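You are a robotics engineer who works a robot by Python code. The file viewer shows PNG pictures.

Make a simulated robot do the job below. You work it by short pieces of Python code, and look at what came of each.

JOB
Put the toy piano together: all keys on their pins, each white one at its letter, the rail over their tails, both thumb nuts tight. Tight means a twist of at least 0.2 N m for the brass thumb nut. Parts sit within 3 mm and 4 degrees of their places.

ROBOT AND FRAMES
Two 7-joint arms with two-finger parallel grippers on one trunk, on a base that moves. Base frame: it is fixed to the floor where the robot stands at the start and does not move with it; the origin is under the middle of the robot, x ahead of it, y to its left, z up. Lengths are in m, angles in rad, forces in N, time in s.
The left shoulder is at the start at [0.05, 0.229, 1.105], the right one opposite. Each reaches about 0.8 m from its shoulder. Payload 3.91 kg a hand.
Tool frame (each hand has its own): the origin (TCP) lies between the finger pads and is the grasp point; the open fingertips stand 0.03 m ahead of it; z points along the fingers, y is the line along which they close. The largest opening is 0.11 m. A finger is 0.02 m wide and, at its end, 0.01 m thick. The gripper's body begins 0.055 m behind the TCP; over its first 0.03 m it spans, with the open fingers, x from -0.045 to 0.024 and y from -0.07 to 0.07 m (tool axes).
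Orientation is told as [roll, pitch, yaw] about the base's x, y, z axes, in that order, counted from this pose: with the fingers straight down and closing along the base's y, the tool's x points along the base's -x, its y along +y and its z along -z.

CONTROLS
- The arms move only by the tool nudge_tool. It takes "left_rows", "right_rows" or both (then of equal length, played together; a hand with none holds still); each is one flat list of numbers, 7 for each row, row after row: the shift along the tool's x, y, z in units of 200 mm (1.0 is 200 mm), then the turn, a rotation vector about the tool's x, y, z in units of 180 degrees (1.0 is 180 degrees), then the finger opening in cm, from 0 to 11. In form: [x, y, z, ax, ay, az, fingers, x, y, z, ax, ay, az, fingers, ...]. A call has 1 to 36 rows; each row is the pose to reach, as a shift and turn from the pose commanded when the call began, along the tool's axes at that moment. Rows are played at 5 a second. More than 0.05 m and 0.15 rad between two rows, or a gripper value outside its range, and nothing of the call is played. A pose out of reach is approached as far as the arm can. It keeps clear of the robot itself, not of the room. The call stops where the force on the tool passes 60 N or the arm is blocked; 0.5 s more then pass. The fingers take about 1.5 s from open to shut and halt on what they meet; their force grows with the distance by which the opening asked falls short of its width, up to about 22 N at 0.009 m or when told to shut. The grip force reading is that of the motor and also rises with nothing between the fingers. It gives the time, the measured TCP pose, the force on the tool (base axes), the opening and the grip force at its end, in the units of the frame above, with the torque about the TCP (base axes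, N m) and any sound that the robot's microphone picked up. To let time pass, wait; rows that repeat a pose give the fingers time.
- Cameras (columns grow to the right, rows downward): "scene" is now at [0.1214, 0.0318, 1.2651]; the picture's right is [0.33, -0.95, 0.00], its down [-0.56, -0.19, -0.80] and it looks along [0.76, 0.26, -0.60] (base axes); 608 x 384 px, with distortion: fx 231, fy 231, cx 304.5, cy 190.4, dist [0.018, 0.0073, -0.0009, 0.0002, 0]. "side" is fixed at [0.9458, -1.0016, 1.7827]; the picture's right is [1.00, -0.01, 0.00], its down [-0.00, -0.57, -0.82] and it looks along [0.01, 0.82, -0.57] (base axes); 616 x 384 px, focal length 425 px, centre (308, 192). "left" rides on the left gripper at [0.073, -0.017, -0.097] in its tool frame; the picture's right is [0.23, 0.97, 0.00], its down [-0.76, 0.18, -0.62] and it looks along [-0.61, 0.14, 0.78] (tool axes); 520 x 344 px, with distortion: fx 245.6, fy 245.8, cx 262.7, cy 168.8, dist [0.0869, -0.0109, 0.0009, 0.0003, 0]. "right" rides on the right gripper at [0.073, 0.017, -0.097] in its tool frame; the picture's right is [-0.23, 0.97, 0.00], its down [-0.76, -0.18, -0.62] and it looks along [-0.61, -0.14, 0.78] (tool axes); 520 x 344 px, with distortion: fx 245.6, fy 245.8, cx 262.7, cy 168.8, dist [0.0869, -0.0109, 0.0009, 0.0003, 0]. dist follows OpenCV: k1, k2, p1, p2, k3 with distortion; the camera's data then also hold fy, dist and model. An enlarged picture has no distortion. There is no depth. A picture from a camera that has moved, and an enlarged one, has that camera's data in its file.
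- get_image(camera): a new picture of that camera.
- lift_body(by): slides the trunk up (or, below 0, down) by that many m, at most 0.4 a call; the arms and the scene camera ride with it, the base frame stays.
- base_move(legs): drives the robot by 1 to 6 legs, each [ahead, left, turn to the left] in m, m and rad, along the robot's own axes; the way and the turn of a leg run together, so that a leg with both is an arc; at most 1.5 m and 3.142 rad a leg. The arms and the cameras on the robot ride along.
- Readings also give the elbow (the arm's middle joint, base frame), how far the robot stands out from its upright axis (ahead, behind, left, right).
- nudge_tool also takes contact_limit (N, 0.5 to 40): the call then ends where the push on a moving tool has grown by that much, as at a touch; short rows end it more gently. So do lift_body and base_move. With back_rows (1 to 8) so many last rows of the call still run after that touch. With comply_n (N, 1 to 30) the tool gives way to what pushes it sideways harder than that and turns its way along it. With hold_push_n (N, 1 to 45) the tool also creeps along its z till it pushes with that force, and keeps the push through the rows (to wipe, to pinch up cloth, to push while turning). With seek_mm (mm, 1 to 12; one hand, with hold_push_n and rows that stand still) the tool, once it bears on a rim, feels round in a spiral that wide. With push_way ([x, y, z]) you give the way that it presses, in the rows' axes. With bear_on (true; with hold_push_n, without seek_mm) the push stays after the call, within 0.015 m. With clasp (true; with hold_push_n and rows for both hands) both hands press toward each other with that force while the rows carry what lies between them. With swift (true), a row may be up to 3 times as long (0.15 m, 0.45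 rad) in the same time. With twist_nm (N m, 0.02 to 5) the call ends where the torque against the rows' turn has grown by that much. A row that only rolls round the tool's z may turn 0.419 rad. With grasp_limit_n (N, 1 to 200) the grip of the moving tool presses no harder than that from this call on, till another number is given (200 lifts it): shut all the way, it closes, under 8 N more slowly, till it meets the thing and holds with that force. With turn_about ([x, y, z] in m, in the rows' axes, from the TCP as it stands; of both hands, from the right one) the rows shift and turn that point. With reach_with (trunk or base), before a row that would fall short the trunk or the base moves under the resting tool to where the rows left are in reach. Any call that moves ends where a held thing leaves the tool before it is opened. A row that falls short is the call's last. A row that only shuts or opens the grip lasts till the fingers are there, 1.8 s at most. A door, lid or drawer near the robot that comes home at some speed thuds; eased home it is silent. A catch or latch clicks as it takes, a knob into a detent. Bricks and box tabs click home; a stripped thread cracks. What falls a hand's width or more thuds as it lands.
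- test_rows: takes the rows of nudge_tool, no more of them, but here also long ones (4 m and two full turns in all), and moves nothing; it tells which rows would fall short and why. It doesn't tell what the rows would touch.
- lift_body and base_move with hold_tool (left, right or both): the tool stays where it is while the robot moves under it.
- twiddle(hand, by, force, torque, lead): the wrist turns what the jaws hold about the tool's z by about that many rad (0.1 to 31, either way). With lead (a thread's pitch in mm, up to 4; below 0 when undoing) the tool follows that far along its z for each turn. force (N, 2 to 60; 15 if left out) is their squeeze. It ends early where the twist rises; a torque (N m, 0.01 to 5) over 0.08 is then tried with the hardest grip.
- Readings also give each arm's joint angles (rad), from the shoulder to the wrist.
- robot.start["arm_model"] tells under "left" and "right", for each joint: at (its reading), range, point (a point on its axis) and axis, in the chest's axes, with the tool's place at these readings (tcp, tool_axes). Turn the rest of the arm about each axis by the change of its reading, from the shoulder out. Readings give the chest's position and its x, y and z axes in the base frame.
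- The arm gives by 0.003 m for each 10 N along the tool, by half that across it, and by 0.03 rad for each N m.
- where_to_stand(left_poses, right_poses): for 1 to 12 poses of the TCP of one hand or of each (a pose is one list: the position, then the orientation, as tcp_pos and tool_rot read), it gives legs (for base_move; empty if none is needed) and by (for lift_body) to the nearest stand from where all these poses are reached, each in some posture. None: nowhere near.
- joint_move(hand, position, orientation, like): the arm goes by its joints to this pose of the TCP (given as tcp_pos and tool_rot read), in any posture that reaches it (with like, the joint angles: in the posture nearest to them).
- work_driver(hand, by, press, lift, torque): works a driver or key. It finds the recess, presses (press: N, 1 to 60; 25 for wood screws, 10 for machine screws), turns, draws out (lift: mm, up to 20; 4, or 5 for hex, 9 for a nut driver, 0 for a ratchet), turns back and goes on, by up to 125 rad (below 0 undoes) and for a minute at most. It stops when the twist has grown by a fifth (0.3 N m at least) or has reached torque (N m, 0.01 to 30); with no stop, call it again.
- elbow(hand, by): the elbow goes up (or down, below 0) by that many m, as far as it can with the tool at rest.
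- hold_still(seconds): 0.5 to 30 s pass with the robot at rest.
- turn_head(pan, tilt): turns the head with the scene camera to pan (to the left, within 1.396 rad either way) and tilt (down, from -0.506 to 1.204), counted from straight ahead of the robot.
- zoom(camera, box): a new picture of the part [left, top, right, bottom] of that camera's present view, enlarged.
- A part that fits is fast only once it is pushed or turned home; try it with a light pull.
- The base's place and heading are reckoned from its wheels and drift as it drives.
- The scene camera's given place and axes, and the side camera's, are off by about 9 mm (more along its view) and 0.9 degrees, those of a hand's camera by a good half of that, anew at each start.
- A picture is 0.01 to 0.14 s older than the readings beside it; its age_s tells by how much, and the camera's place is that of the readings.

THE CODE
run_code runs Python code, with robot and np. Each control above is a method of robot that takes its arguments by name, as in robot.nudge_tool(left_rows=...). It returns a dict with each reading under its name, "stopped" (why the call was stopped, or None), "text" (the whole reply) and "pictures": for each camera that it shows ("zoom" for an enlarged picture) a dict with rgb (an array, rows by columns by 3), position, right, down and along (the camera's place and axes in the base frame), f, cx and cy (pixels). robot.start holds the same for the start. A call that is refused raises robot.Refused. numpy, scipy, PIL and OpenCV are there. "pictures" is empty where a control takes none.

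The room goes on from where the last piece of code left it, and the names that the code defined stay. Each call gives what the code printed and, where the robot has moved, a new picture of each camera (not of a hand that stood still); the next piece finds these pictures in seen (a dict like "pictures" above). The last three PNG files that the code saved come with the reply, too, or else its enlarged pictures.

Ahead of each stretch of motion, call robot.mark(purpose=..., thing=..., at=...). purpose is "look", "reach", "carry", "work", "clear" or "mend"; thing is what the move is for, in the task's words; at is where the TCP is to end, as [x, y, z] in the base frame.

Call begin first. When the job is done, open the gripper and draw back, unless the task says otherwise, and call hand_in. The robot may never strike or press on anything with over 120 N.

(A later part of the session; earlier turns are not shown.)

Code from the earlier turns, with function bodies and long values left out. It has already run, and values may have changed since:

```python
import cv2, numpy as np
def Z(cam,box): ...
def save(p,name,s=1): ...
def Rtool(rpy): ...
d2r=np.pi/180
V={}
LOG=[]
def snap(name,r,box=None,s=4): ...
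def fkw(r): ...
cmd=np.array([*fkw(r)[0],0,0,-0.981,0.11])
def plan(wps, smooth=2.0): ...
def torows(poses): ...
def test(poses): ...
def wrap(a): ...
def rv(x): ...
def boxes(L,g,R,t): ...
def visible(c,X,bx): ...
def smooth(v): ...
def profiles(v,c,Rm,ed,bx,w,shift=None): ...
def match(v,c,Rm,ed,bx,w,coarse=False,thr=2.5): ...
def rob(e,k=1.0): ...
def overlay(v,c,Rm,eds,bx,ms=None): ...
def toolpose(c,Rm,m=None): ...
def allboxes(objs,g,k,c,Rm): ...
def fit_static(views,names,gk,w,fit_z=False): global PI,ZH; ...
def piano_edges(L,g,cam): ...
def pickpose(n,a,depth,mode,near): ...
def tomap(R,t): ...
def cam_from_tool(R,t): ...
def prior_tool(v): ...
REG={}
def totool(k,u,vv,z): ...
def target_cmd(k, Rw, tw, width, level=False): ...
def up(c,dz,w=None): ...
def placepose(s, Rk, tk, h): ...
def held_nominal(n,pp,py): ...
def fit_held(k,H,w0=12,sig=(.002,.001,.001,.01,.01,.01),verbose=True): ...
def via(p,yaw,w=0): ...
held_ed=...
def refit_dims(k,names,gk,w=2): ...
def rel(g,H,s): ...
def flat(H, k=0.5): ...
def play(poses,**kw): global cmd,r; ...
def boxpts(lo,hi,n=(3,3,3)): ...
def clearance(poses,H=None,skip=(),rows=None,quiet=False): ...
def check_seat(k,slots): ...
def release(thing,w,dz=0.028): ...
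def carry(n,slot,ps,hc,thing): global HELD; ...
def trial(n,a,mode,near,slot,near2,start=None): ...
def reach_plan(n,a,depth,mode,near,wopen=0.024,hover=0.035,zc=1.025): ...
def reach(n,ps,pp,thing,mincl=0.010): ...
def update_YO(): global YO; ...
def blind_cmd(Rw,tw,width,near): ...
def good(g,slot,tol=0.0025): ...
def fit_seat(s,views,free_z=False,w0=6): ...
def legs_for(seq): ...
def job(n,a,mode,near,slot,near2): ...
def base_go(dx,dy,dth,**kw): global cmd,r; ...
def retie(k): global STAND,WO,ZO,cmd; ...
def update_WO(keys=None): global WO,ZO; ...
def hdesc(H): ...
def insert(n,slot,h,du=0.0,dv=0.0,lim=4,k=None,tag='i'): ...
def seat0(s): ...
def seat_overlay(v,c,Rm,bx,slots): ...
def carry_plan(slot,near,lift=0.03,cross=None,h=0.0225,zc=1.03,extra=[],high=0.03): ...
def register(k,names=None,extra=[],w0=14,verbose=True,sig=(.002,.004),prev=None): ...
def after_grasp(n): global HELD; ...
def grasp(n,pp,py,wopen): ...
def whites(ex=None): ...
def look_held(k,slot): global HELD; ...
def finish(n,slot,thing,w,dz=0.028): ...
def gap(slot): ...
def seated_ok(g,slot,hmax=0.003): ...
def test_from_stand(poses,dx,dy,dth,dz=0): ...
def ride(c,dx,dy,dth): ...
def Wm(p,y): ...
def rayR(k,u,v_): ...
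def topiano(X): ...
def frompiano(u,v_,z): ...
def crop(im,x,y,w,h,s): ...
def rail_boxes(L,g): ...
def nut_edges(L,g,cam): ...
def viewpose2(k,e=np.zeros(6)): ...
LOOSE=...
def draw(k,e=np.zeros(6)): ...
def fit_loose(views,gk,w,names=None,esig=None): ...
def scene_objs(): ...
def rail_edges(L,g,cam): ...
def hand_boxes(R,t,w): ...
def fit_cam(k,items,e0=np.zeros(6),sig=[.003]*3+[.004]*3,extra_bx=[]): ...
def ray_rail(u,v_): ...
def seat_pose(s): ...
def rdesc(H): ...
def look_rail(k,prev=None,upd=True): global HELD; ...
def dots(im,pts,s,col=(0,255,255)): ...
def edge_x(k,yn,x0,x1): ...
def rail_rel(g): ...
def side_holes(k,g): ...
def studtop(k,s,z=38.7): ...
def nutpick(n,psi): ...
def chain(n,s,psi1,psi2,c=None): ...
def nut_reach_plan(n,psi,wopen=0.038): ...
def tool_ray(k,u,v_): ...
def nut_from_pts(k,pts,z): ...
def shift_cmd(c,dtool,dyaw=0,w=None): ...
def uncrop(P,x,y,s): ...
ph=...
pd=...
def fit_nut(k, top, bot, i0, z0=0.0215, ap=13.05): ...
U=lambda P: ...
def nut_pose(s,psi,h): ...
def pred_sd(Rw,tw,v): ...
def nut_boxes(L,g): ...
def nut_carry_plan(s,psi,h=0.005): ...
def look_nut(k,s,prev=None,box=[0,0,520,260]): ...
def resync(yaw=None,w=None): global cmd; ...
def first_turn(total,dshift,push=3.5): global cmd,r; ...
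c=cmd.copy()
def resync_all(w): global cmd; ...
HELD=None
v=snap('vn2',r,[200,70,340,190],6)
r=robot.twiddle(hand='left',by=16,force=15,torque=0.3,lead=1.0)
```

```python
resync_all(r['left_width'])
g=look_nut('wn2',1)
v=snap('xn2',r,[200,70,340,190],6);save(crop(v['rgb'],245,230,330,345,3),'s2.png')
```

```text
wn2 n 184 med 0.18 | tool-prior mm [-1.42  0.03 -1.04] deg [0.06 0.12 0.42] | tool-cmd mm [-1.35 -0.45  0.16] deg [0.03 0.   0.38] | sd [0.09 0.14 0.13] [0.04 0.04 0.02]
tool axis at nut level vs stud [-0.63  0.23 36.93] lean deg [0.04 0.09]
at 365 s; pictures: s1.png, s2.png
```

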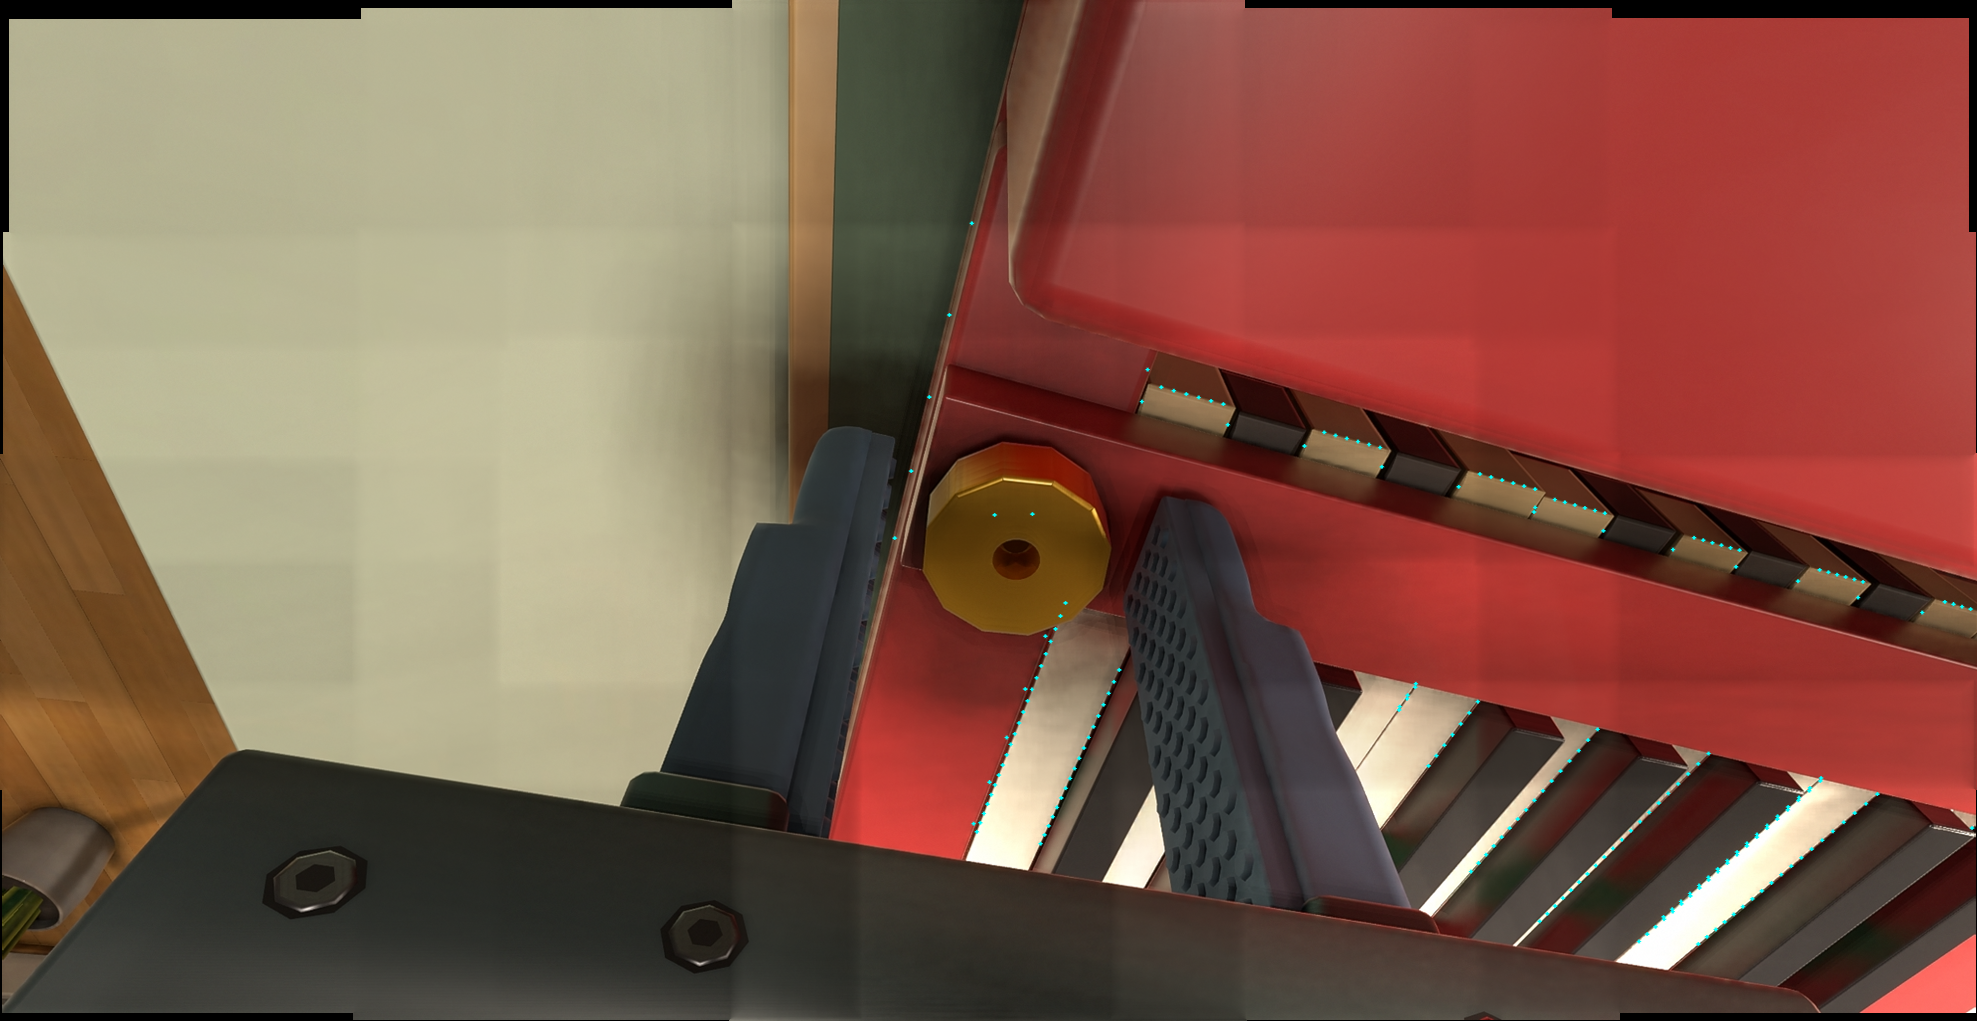

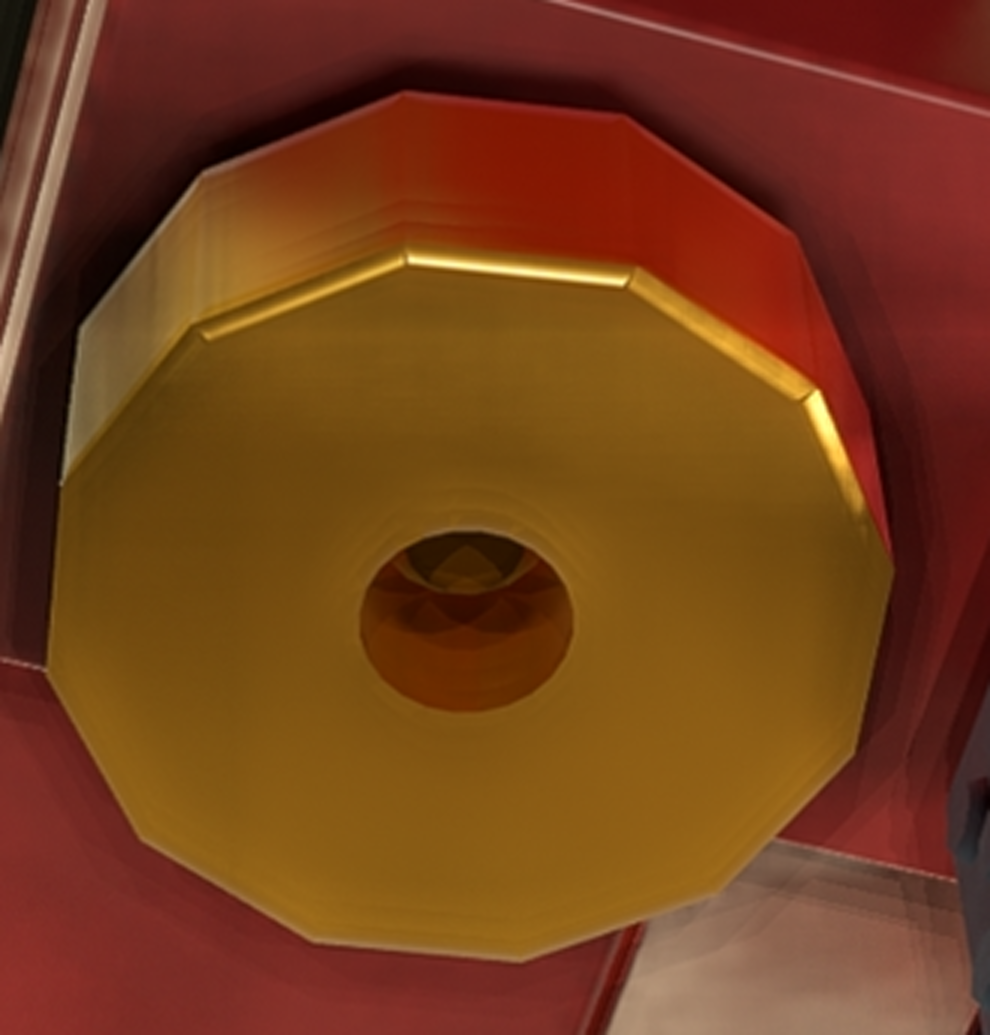

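```python
U3=lambda P:uncrop(P,245,230,3)
top=dict(enumerate(U3([(406,247),(638,266),(819,389),(894,570),(857,755),(721,894),(524,963),(314,943),(139,839),(48,670),(62,483),(194,323)])))
for ap in (13.05,12.9,12.75):
    m,a_,ang,_=nut_from_pts('xn2',list(top.values()),0.0226)
    c,_=cam_from_tool(np.eye(3),np.zeros(3));m2=c+(m-c)*ap/1000/a_;g=REG['wn2']
    print(ap,np.round(m2*1000,2),np.round(topiano(g['t']+g['R']@m2)-[133.45,0,-.6],2))
LOOSE['n2']=['N',np.r_[frompiano(133.45,0,44.2),0]]
for a,b in ((120,118),(150,118),(210,328),(270,328)):
    ch=chain('n1',-1,a,b);ch=np.array(legs_for([cmd]+list(ch)))
    print(a,b,robot.test_rows(left_rows=torows(ch))['text'][:200])
    for dth in (0.25,0.4): print('   ',dth,test_from_stand(ch[1:],0,0,dth))
```

```text
13.05 [-0.24 -0.08 20.64] [-0.57  0.47 44.89]
12.9 [ 0.6  -0.3  19.28] [-0.31 -0.37 46.25]
12.75 [ 1.44 -0.53 17.92] [-0.05 -1.2  47.61]
120 118 left hand would fall short: row 8, 9, 10 (row 8: joint 2, 6 at its end (1 is at the shoulder); short by 0.079 m and 0.017 rad; another posture of the arm reaches the last pose; with reach_with the rob
    0.25 ok
    0.4 ok
150 118 left hand would fall short: row 8, 9, 10 (row 8: joint 2, 6 at its end (1 is at the shoulder); short by 0.079 m and 0.192 rad; another posture of the arm reaches the last pose; with reach_with the rob
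    0.25 ok
    0.4 ok
210 328 left hand would fall short: row 10, 11, 12 (row 10: joint 2, 6 at its end (1 is at the shoulder); short by 0.083 m and 0.663 rad; another posture of the arm reaches the last pose; with reach_with the 
    0.25 ok
    0.4 ok
270 328 left hand would fall short: row 9, 10, 11 (row 9: joint 2, 6 at its end (1 is at the shoulder); short by 0.079 m and 0.297 rad; another posture of the arm reaches the last pose; with reach_with the ro
    0.25 ok
    0.4 ok
at 365 s; pictures: scene, side
```

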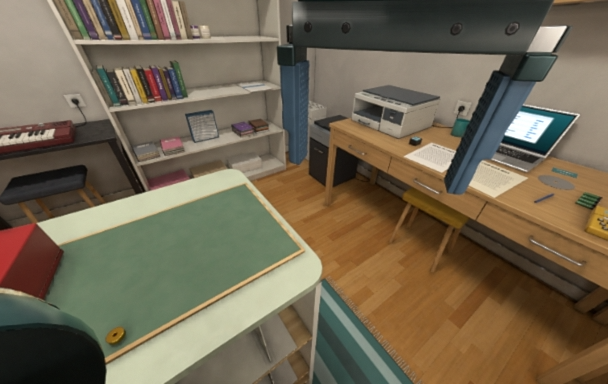

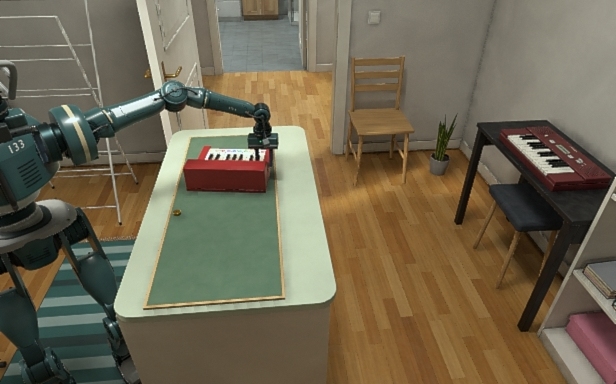

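```python
a=Z('side',[0,60,300,384])['rgb'];save(a,'s1.png');print(a.shape)
for l in LOG[:12]: print(l[1]['robot x, y, heading'],l[1]['stands out'],l[1]['chest position'])
```

```text
(384, 616, 3)
[0.0433, 0.2643, -0.983] [0.388, 0.295, 0.563, 0.295] [0.0445, 0.2643, 1.1042]
[0.0433, 0.2644, -0.983] [0.631, 0.295, 0.468, 0.295] [0.0428, 0.2648, 1.1058]
[0.0433, 0.2644, -0.983] [0.63, 0.295, 0.468, 0.295] [0.0428, 0.2647, 1.1058]
[0.0433, 0.2644, -0.983] [0.388, 0.295, 0.692, 0.295] [0.0446, 0.2644, 1.1946]
[0.0433, 0.2644, -0.983] [0.388, 0.295, 0.69, 0.295] [0.0445, 0.2643, 1.1947]
[0.0433, 0.2644, -0.983] [0.389, 0.295, 0.69, 0.295] [0.0435, 0.2636, 1.1958]
[0.0433, 0.2644, -0.983] [0.724, 0.295, 0.381, 0.295] [0.0436, 0.2637, 1.1962]
[0.0433, 0.2644, -0.983] [0.727, 0.295, 0.371, 0.295] [0.0435, 0.2636, 1.1962]
[0.0433, 0.2644, -0.983] [0.389, 0.295, 0.591, 0.295] [0.0436, 0.2636, 1.1963]
[0.0433, 0.2644, -0.983] [0.389, 0.295, 0.59, 0.295] [0.0434, 0.2635, 1.1962]
[0.0433, 0.2644, -0.983] [0.389, 0.295, 0.589, 0.295] [0.0434, 0.2636, 1.1963]
[0.0433, 0.2644, -0.983] [0.389, 0.295, 0.589, 0.295] [0.0434, 0.2635, 1.1963]
at 365 s; pictures: s1.png
```

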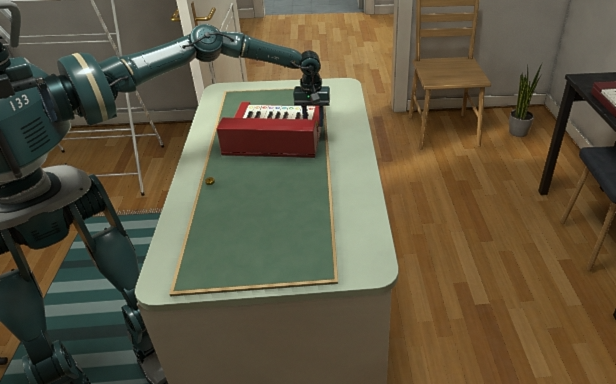

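```python
robot.mark(purpose='clear',thing='thumb nut',at=[float(x) for x in up(cmd,0.03)[:3]])
o=up(cmd,0,0.038);o[3:5]=0;play(np.array([up(o,0.004),up(o,0.016),up(o,0.03)]))
v=snap('rn2',r,[60,0,460,260],4);save(v['rgb'],'s1.png')
p=LOOSE['n1'][1];p[2]=0.8826;pp=p[:3]+[0,0,0.021];py=142.5
hv=blind_cmd(Rtool([0,0,py*d2r]),pp+[0,0,.035],0.038,py);c=cmd
m1=c+(hv-c)*0.04;m1[2]=1.028;m2=c+(hv-c)*0.7;m2[2]=1.03;m3=c+(hv-c)*0.97;m3[2]=0.985
ps=plan([(m1,0.03),(m2,0.042),(m3,0.04),(hv,0.03)],2.3)
cl=clearance(ps);t=test(ps)
if 'every row' in t['text'] and min(cl)[0]>0.009:
    robot.mark(purpose='reach',thing='thumb nut',at=[float(x) for x in pp]);play(ps)
    v=snap('hn1',r,[200,60,340,180],6);save(crop(v['rgb'],240,150,310,315,4),'s2.png');print(tomap(*prior_tool(v))[1])
```

```text
stopped: None | time_s=366.1 tcp_pos=[0.7822, 0.4107, 0.9817] tool_rot=[-0.003, 0.001, 1.581] ft_force=[0.0, 0.8, -0.1] wrist_torque=[-0.02, -0.02, -0.01] width=0.0383 grasp_force=0.0 joint angles=[0.202, 1.792, -0.908, 0.78, -0.895, 1.276, -1.735] elbow=[0.5002, 0.3459, 1.2461]
1:26 2:31 3:27 4:25 5:28 6:29 7:29 8:29 9:33 10:46 11:64 12:72 13:50 14:32 15:27
15 rows: every row is in reach
stopped: None | time_s=369.5 tcp_pos=[0.4962, 0.1662, 0.9391] tool_rot=[-0.001, 0.003, 2.489] ft_force=[-0.2, -0.6, 0.7] wrist_torque=[-0.01, 0.01, 0.01] width=0.0383 grasp_force=0.0 joint angles=[0.232, 2.243, -1.021, 2.475, -1.646, 0.635, 0.7] elbow=[0.438, 0.3347, 1.37]
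[0.4977 0.1653 0.9379]
at 369 s; pictures: scene, left, side, s1.png, s2.png
```

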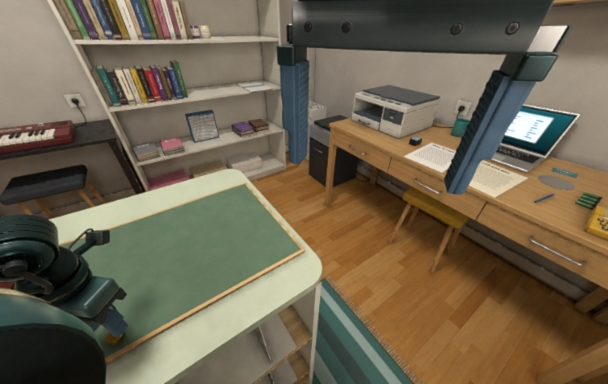

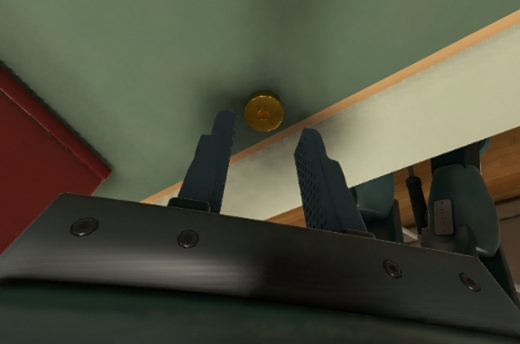

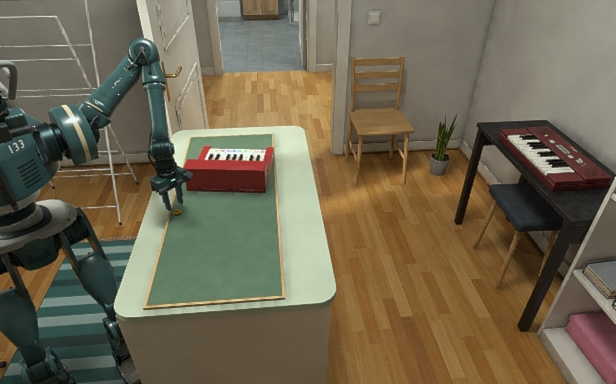

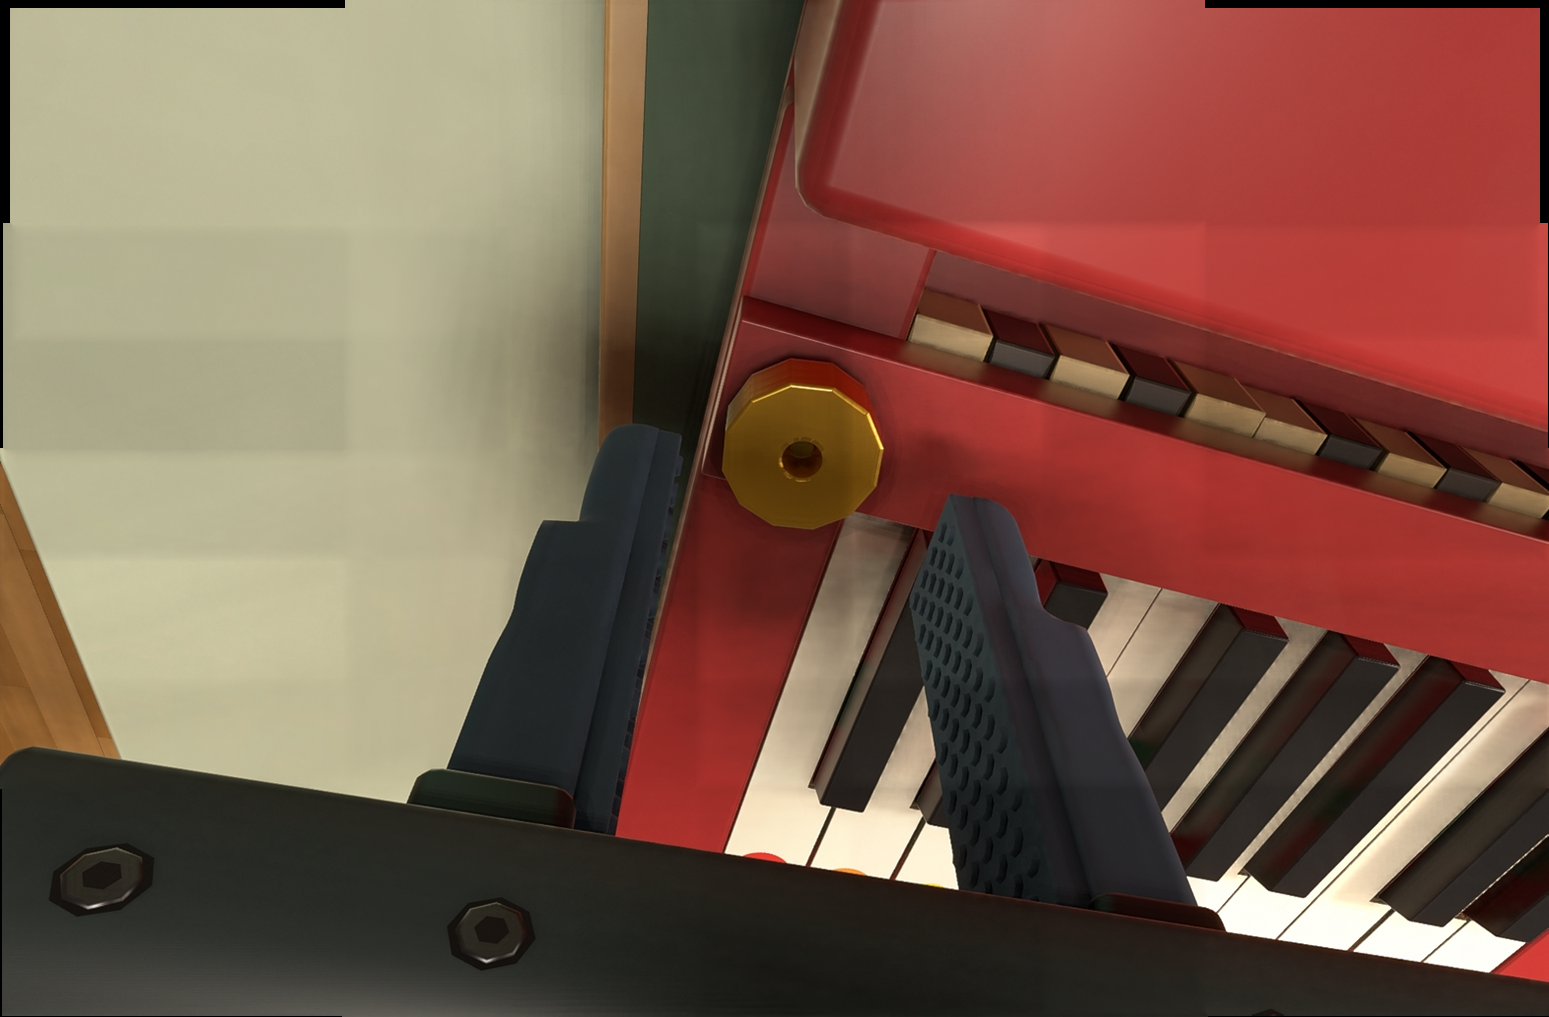

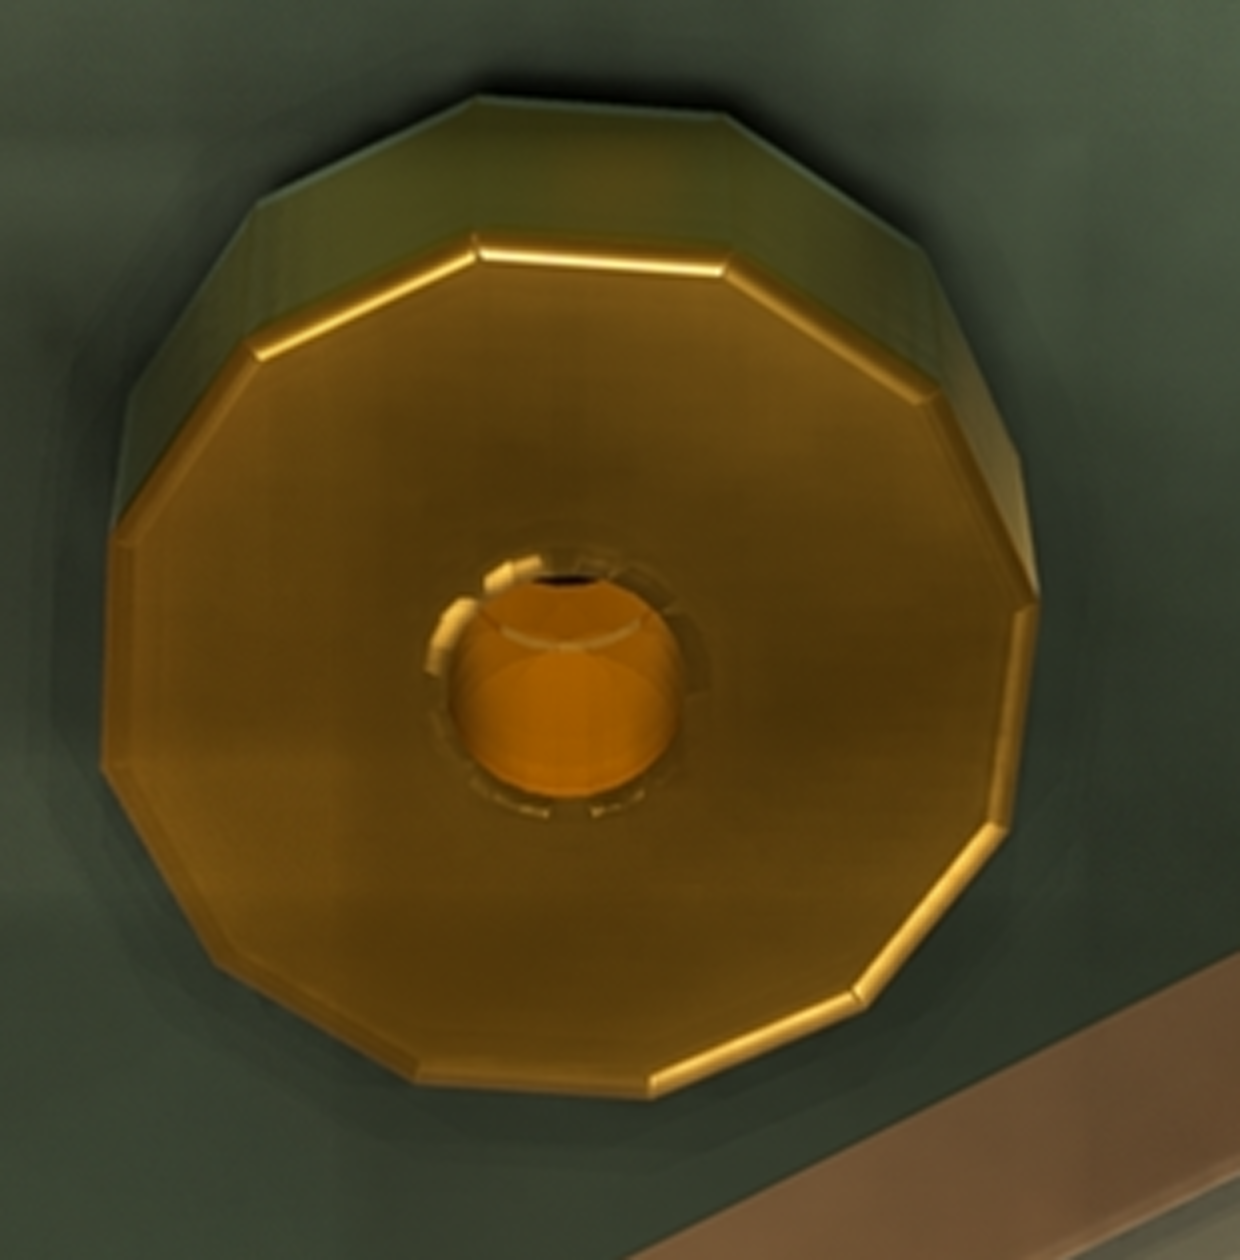

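```python
p1=uncrop([(476,233),(731,249),(939,392),(1041,599),(1009,832),(868,1008),(651,1101),(413,1083),(213,963),(100,766),(110,531),(248,341)],240,150,4)
def nut_by_size(k,pts,z,ap=12.98):
    m,a_,ang,sd=nut_from_pts(k,pts,z);c,_=cam_from_tool(np.eye(3),np.zeros(3));m2=c+(m-c)*ap/1000/a_;return m2-[0,0,.0006],ang
m,ang=nut_by_size('hn1',p1,0.0566);print(m,ang, 'pick of first nut:',nut_by_size('hn2',ph,.0566),nut_by_size('dn2',pd,.0226))
gc=shift_cmd(cmd,[m[0],m[1],m[2]-0.0207],0,0.035);print(gc,gc-cmd)
ps=plan([(up(gc,0.018),0.02),(gc,0.012)],1.5);cl=clearance(ps,skip=['n1'])
if min(cl)[0]>0.002 and np.linalg.norm(m[:2])<0.004:
    play(ps);v=snap('dn1',r,[200,70,340,190],6);save(crop(v['rgb'],245,230,330,330,3),'s1.png')
```

```text
[ 0.0005 -0.002   0.0545] -8.667853308852267 pick of first nut: (array([-0.0011,  0.0013,  0.0554]), np.float64(1.6752819118399185)) (array([ 0.0011, -0.0015,  0.0208]), np.float64(-0.2653922953367425))
[ 0.4997  0.1692  0.9031 -0.      0.      2.4904  0.035 ] [ 0.0016  0.0013 -0.0338  0.      0.      0.     -0.003 ]
1:33 2:20 3:9finger-mat 4:6finger-mat
stopped: None | time_s=370.6 tcp_pos=[0.4986, 0.1686, 0.904] tool_rot=[-0.001, 0.003, 2.489] ft_force=[0.4, 0.0, -0.9] wrist_torque=[0.02, -0.03, 0.01] width=0.0354 grasp_force=0.0 joint angles=[0.185, 2.121, -1.058, 2.424, -1.826, 0.632, 0.822] elbow=[0.4602, 0.339, 1.3379]
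at 371 s; pictures: scene, left, side, s1.png
```

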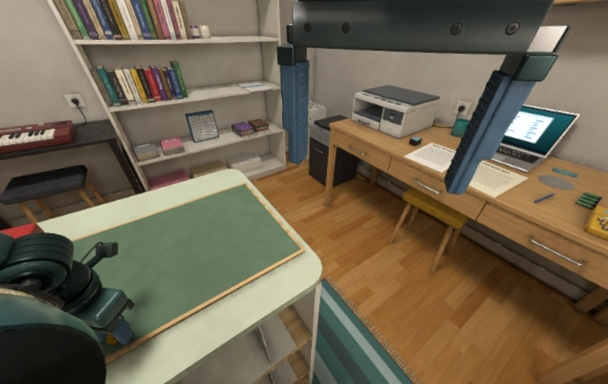

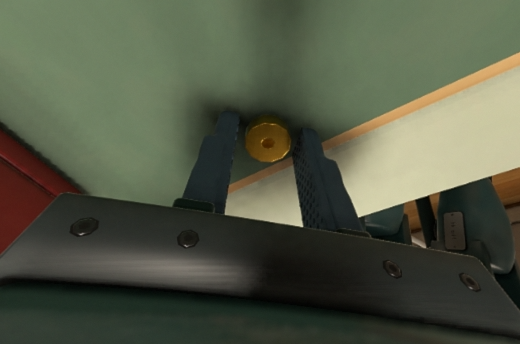

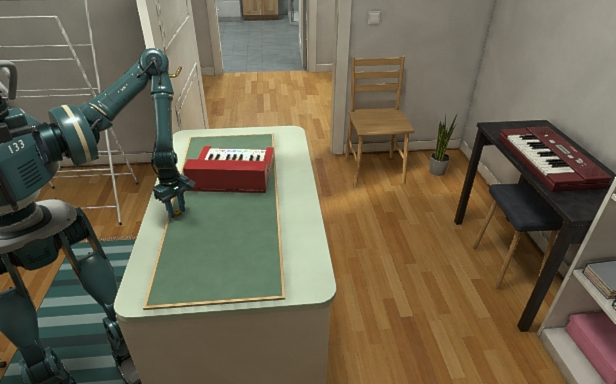

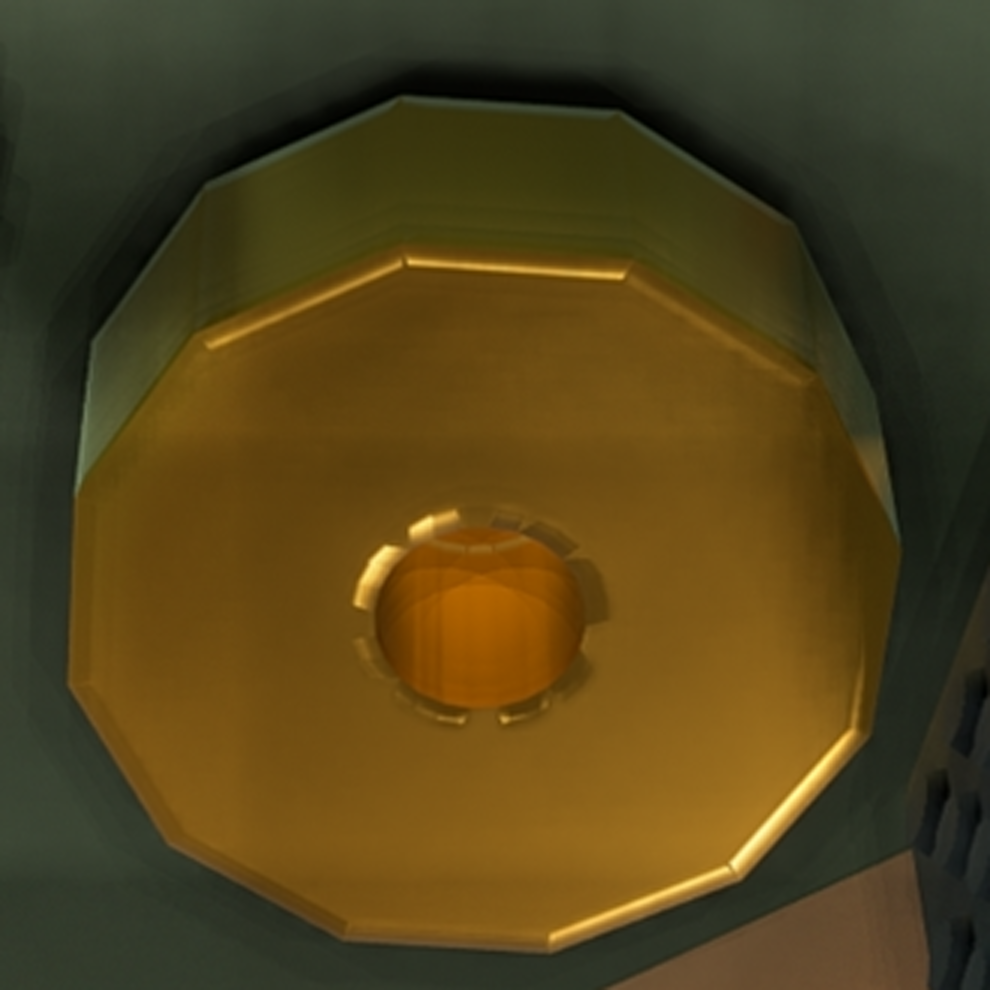

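```python
pq=U3([(403,247),(637,255),(823,370),(902,546),(871,734),(740,880),(552,954),(340,941),(165,845),(68,687),(75,498),(194,332)])
m,ang=nut_by_size('dn1',pq,0.0216);print(np.round(m*1000,2),ang)
if np.linalg.norm(m[:2])<0.0009:
    play(np.array([up(cmd,0,0.0)]))
    v=snap('gn1',r,[200,70,340,190],6);save(np.hstack([crop(v['rgb'],245,230,330,330,3),crop(V['gn2']['rgb'],245,230,330,330,3)]),'s1.png')
```

```text
[-0.19  0.32 20.37] -8.878575828679642
stopped: None | time_s=371.1 tcp_pos=[0.4985, 0.1687, 0.904] tool_rot=[-0.001, 0.003, 2.491] ft_force=[0.3, 0.5, 0.5] wrist_torque=[0.0, -0.01, -0.03] width=0.0259 grasp_force=21.9 joint angles=[0.187, 2.121, -1.058, 2.424, -1.826, 0.632, 0.822] elbow=[0.4602, 0.339, 1.3379]
at 371 s; pictures: scene, left, side, s1.png
```

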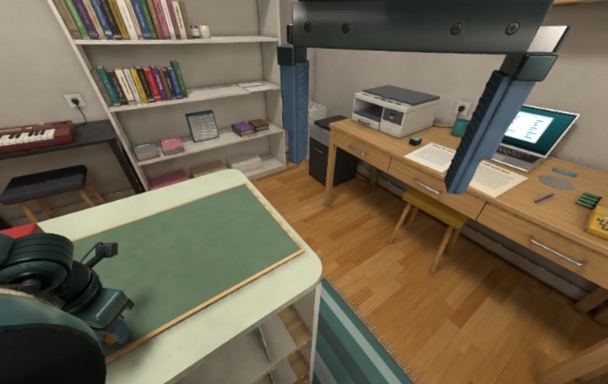

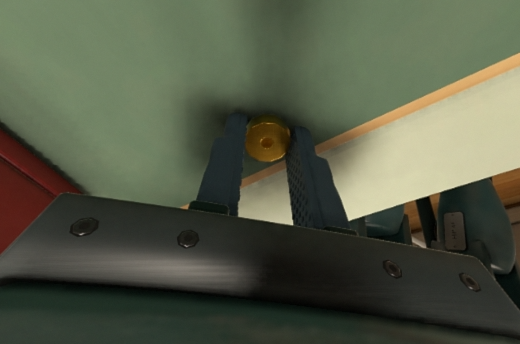

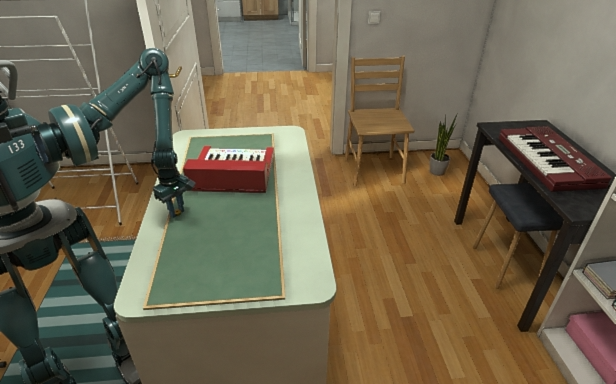

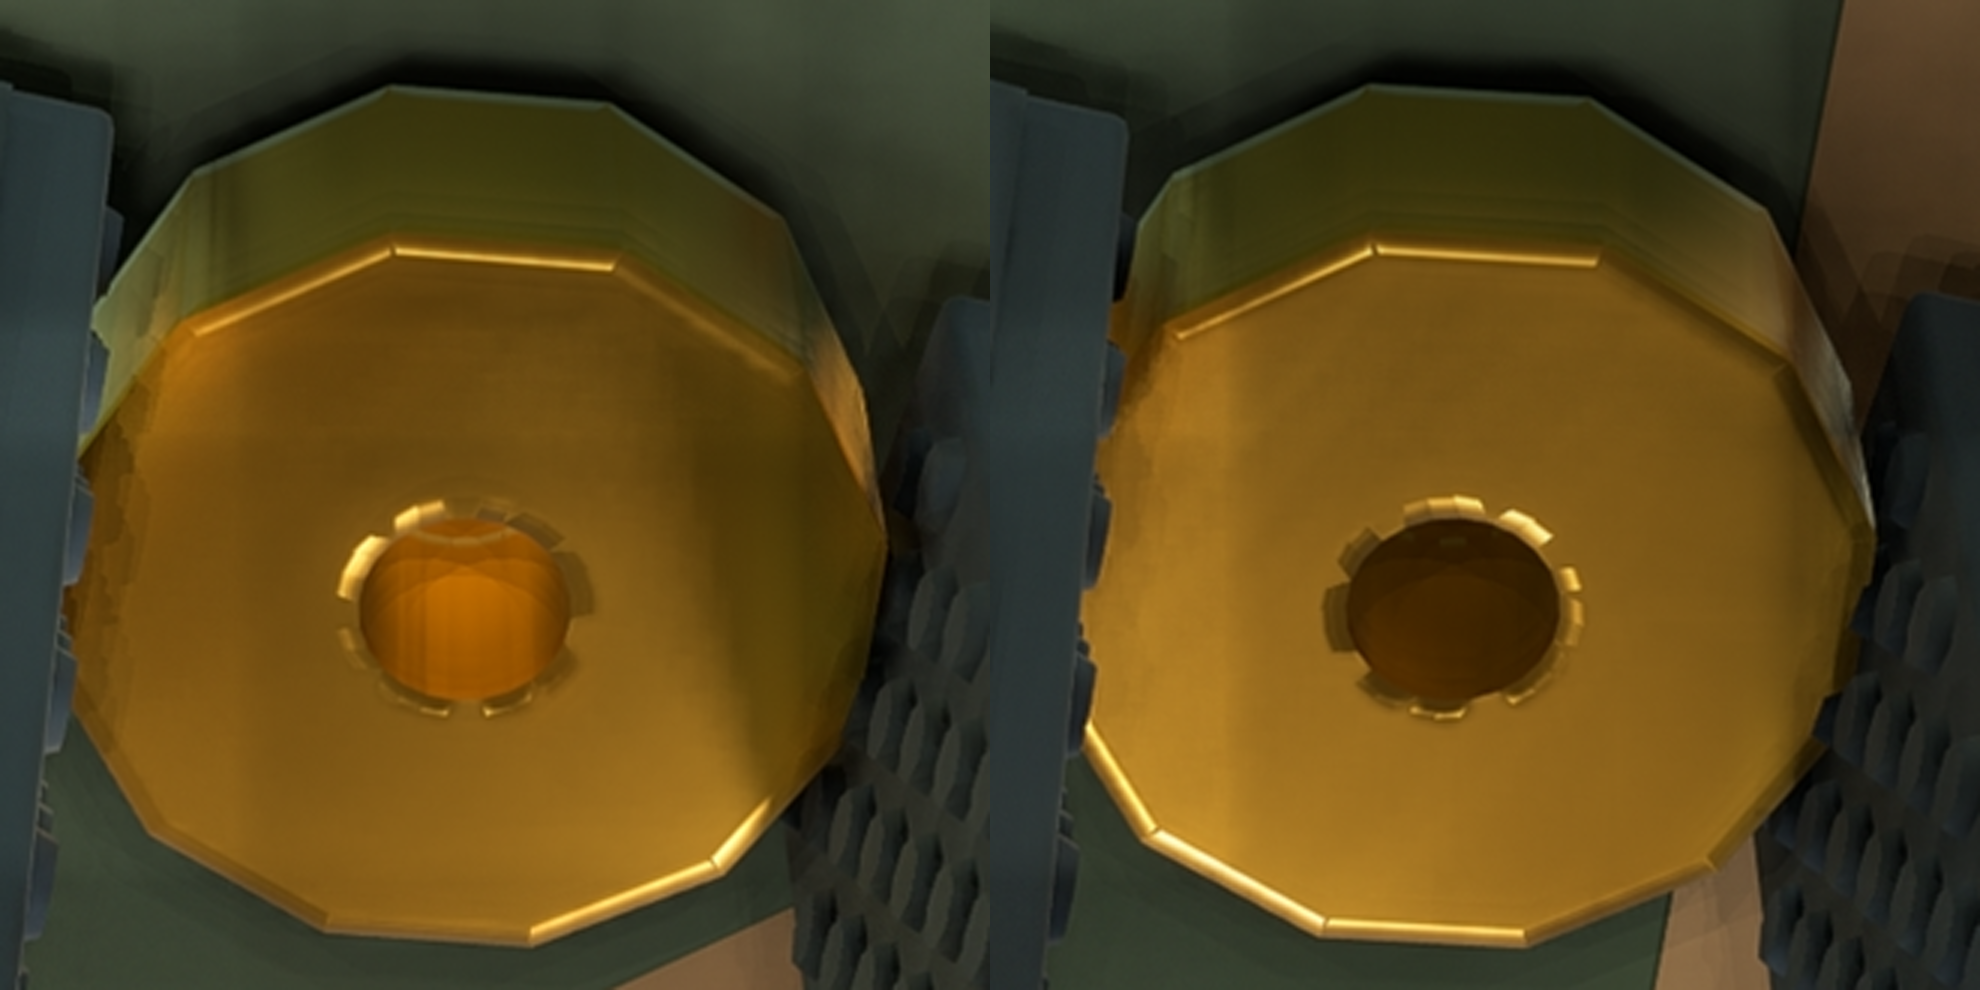

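```python
HELD=('N',rv([0,0,-8.9*d2r])@np.diag([1,-1,-1.]),np.array([.00005,.0,.0206]));NH=15.2
DTH=0.35
Rw,tw=nut_pose(-1,150,0.005);hc=blind_cmd(Rw,tw,0,150);top=hc.copy();top[2]=1.03;top[1]+=0.002
pre=ride(top,0,0,-DTH);print(pre)
ps=plan([(up(cmd,0.03),0.02),(pre,0.04)],2.3)
N1=LOOSE.pop('n1');cl=clearance(ps,HELD);t=test(ps)
sweep=np.array([ride(pre,0,0,a) for a in np.linspace(0,DTH,8)]);cl2=clearance(sweep,HELD)[1:]
chk=test_from_stand([top,hc,up(hc,-.016),up(hc,-.016)+[0,0,0,0,0,-1.3,0],up(hc,-.016)+[0,0,0,0,0,-2.5,0]],0,0,DTH);print(chk)
if 'every row' in t['text'] and chk=='ok' and min(cl2)[0]>0.015:
    robot.mark(purpose='carry',thing='thumb nut',at=[float(x) for x in up(hc,-0.01)[:3]])
    play(ps)
    if r['stopped'] is None:
        base_go(0,0,DTH)
        v=snap('an1',r,[0,0,520,260],4);g=register('an1',names=['P']+whites(),extra=[HELD],w0=40,sig=(.006,.01))
        save(overlay(v,g['c'],g['Rm'],g['eds']+[held_ed(g,HELD)],g['bx']),'s1.png')
else: LOOSE['n1']=N1
```

```text
[ 0.6219  0.2416  1.03   -0.      0.      2.2713  0.    ]
1:5held-mat 2:12held-mat 3:25 4:43 5:55 6:67 7:58 8:53 9:53
9 rows: every row is in reach
1:40 2:34 3:28 4:28 5:28 6:28 7:28 8:33
ok
stopped: None | time_s=373.2 tcp_pos=[0.6218, 0.2395, 1.0298] tool_rot=[0.005, 0.004, 2.272] ft_force=[-0.4, -0.9, -0.9] wrist_torque=[0.02, 0.0, 0.01] width=0.0258 grasp_force=21.5 joint angles=[0.485, 2.314, -1.028, 1.986, -1.047, 1.007, -0.305] elbow=[0.3912, 0.3662, 1.3754]
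stopped: None | time_s=374.8 tcp_pos=[0.5181, 0.4134, 1.0301] tool_rot=[0.0, 0.004, 2.615] ft_force=[1.1, -0.2, -0.5] wrist_torque=[0.03, -0.03, -0.01] width=0.0258 grasp_force=21.5 joint angles=[0.485, 2.316, -1.03, 1.988, -1.049, 1.005, -0.304] elbow=[0.2601, 0.4547, 1.3726]
[ 0.0627  0.03   -0.844 ] [ 0.0655  0.0291 -0.504 ] [0.388, 0.295, 0.613, 0.295]
cmd [ 0.5221  0.415   1.03   -0.      0.      2.6113  0.    ] fk [0.5181 0.4149 1.0304]
an1 n 357 med 0.24 | tool-prior mm [-1.26  0.29 -0.23] deg [-0.11 -0.09  0.54] | tool-cmd mm [-5.34  0.52  0.31] deg [-0.19 -0.24  0.76] | sd [0.26 0.18 0.14] [0.04 0.06 0.01]
at 375 s; pictures: scene, right, left, side, s1.png
```

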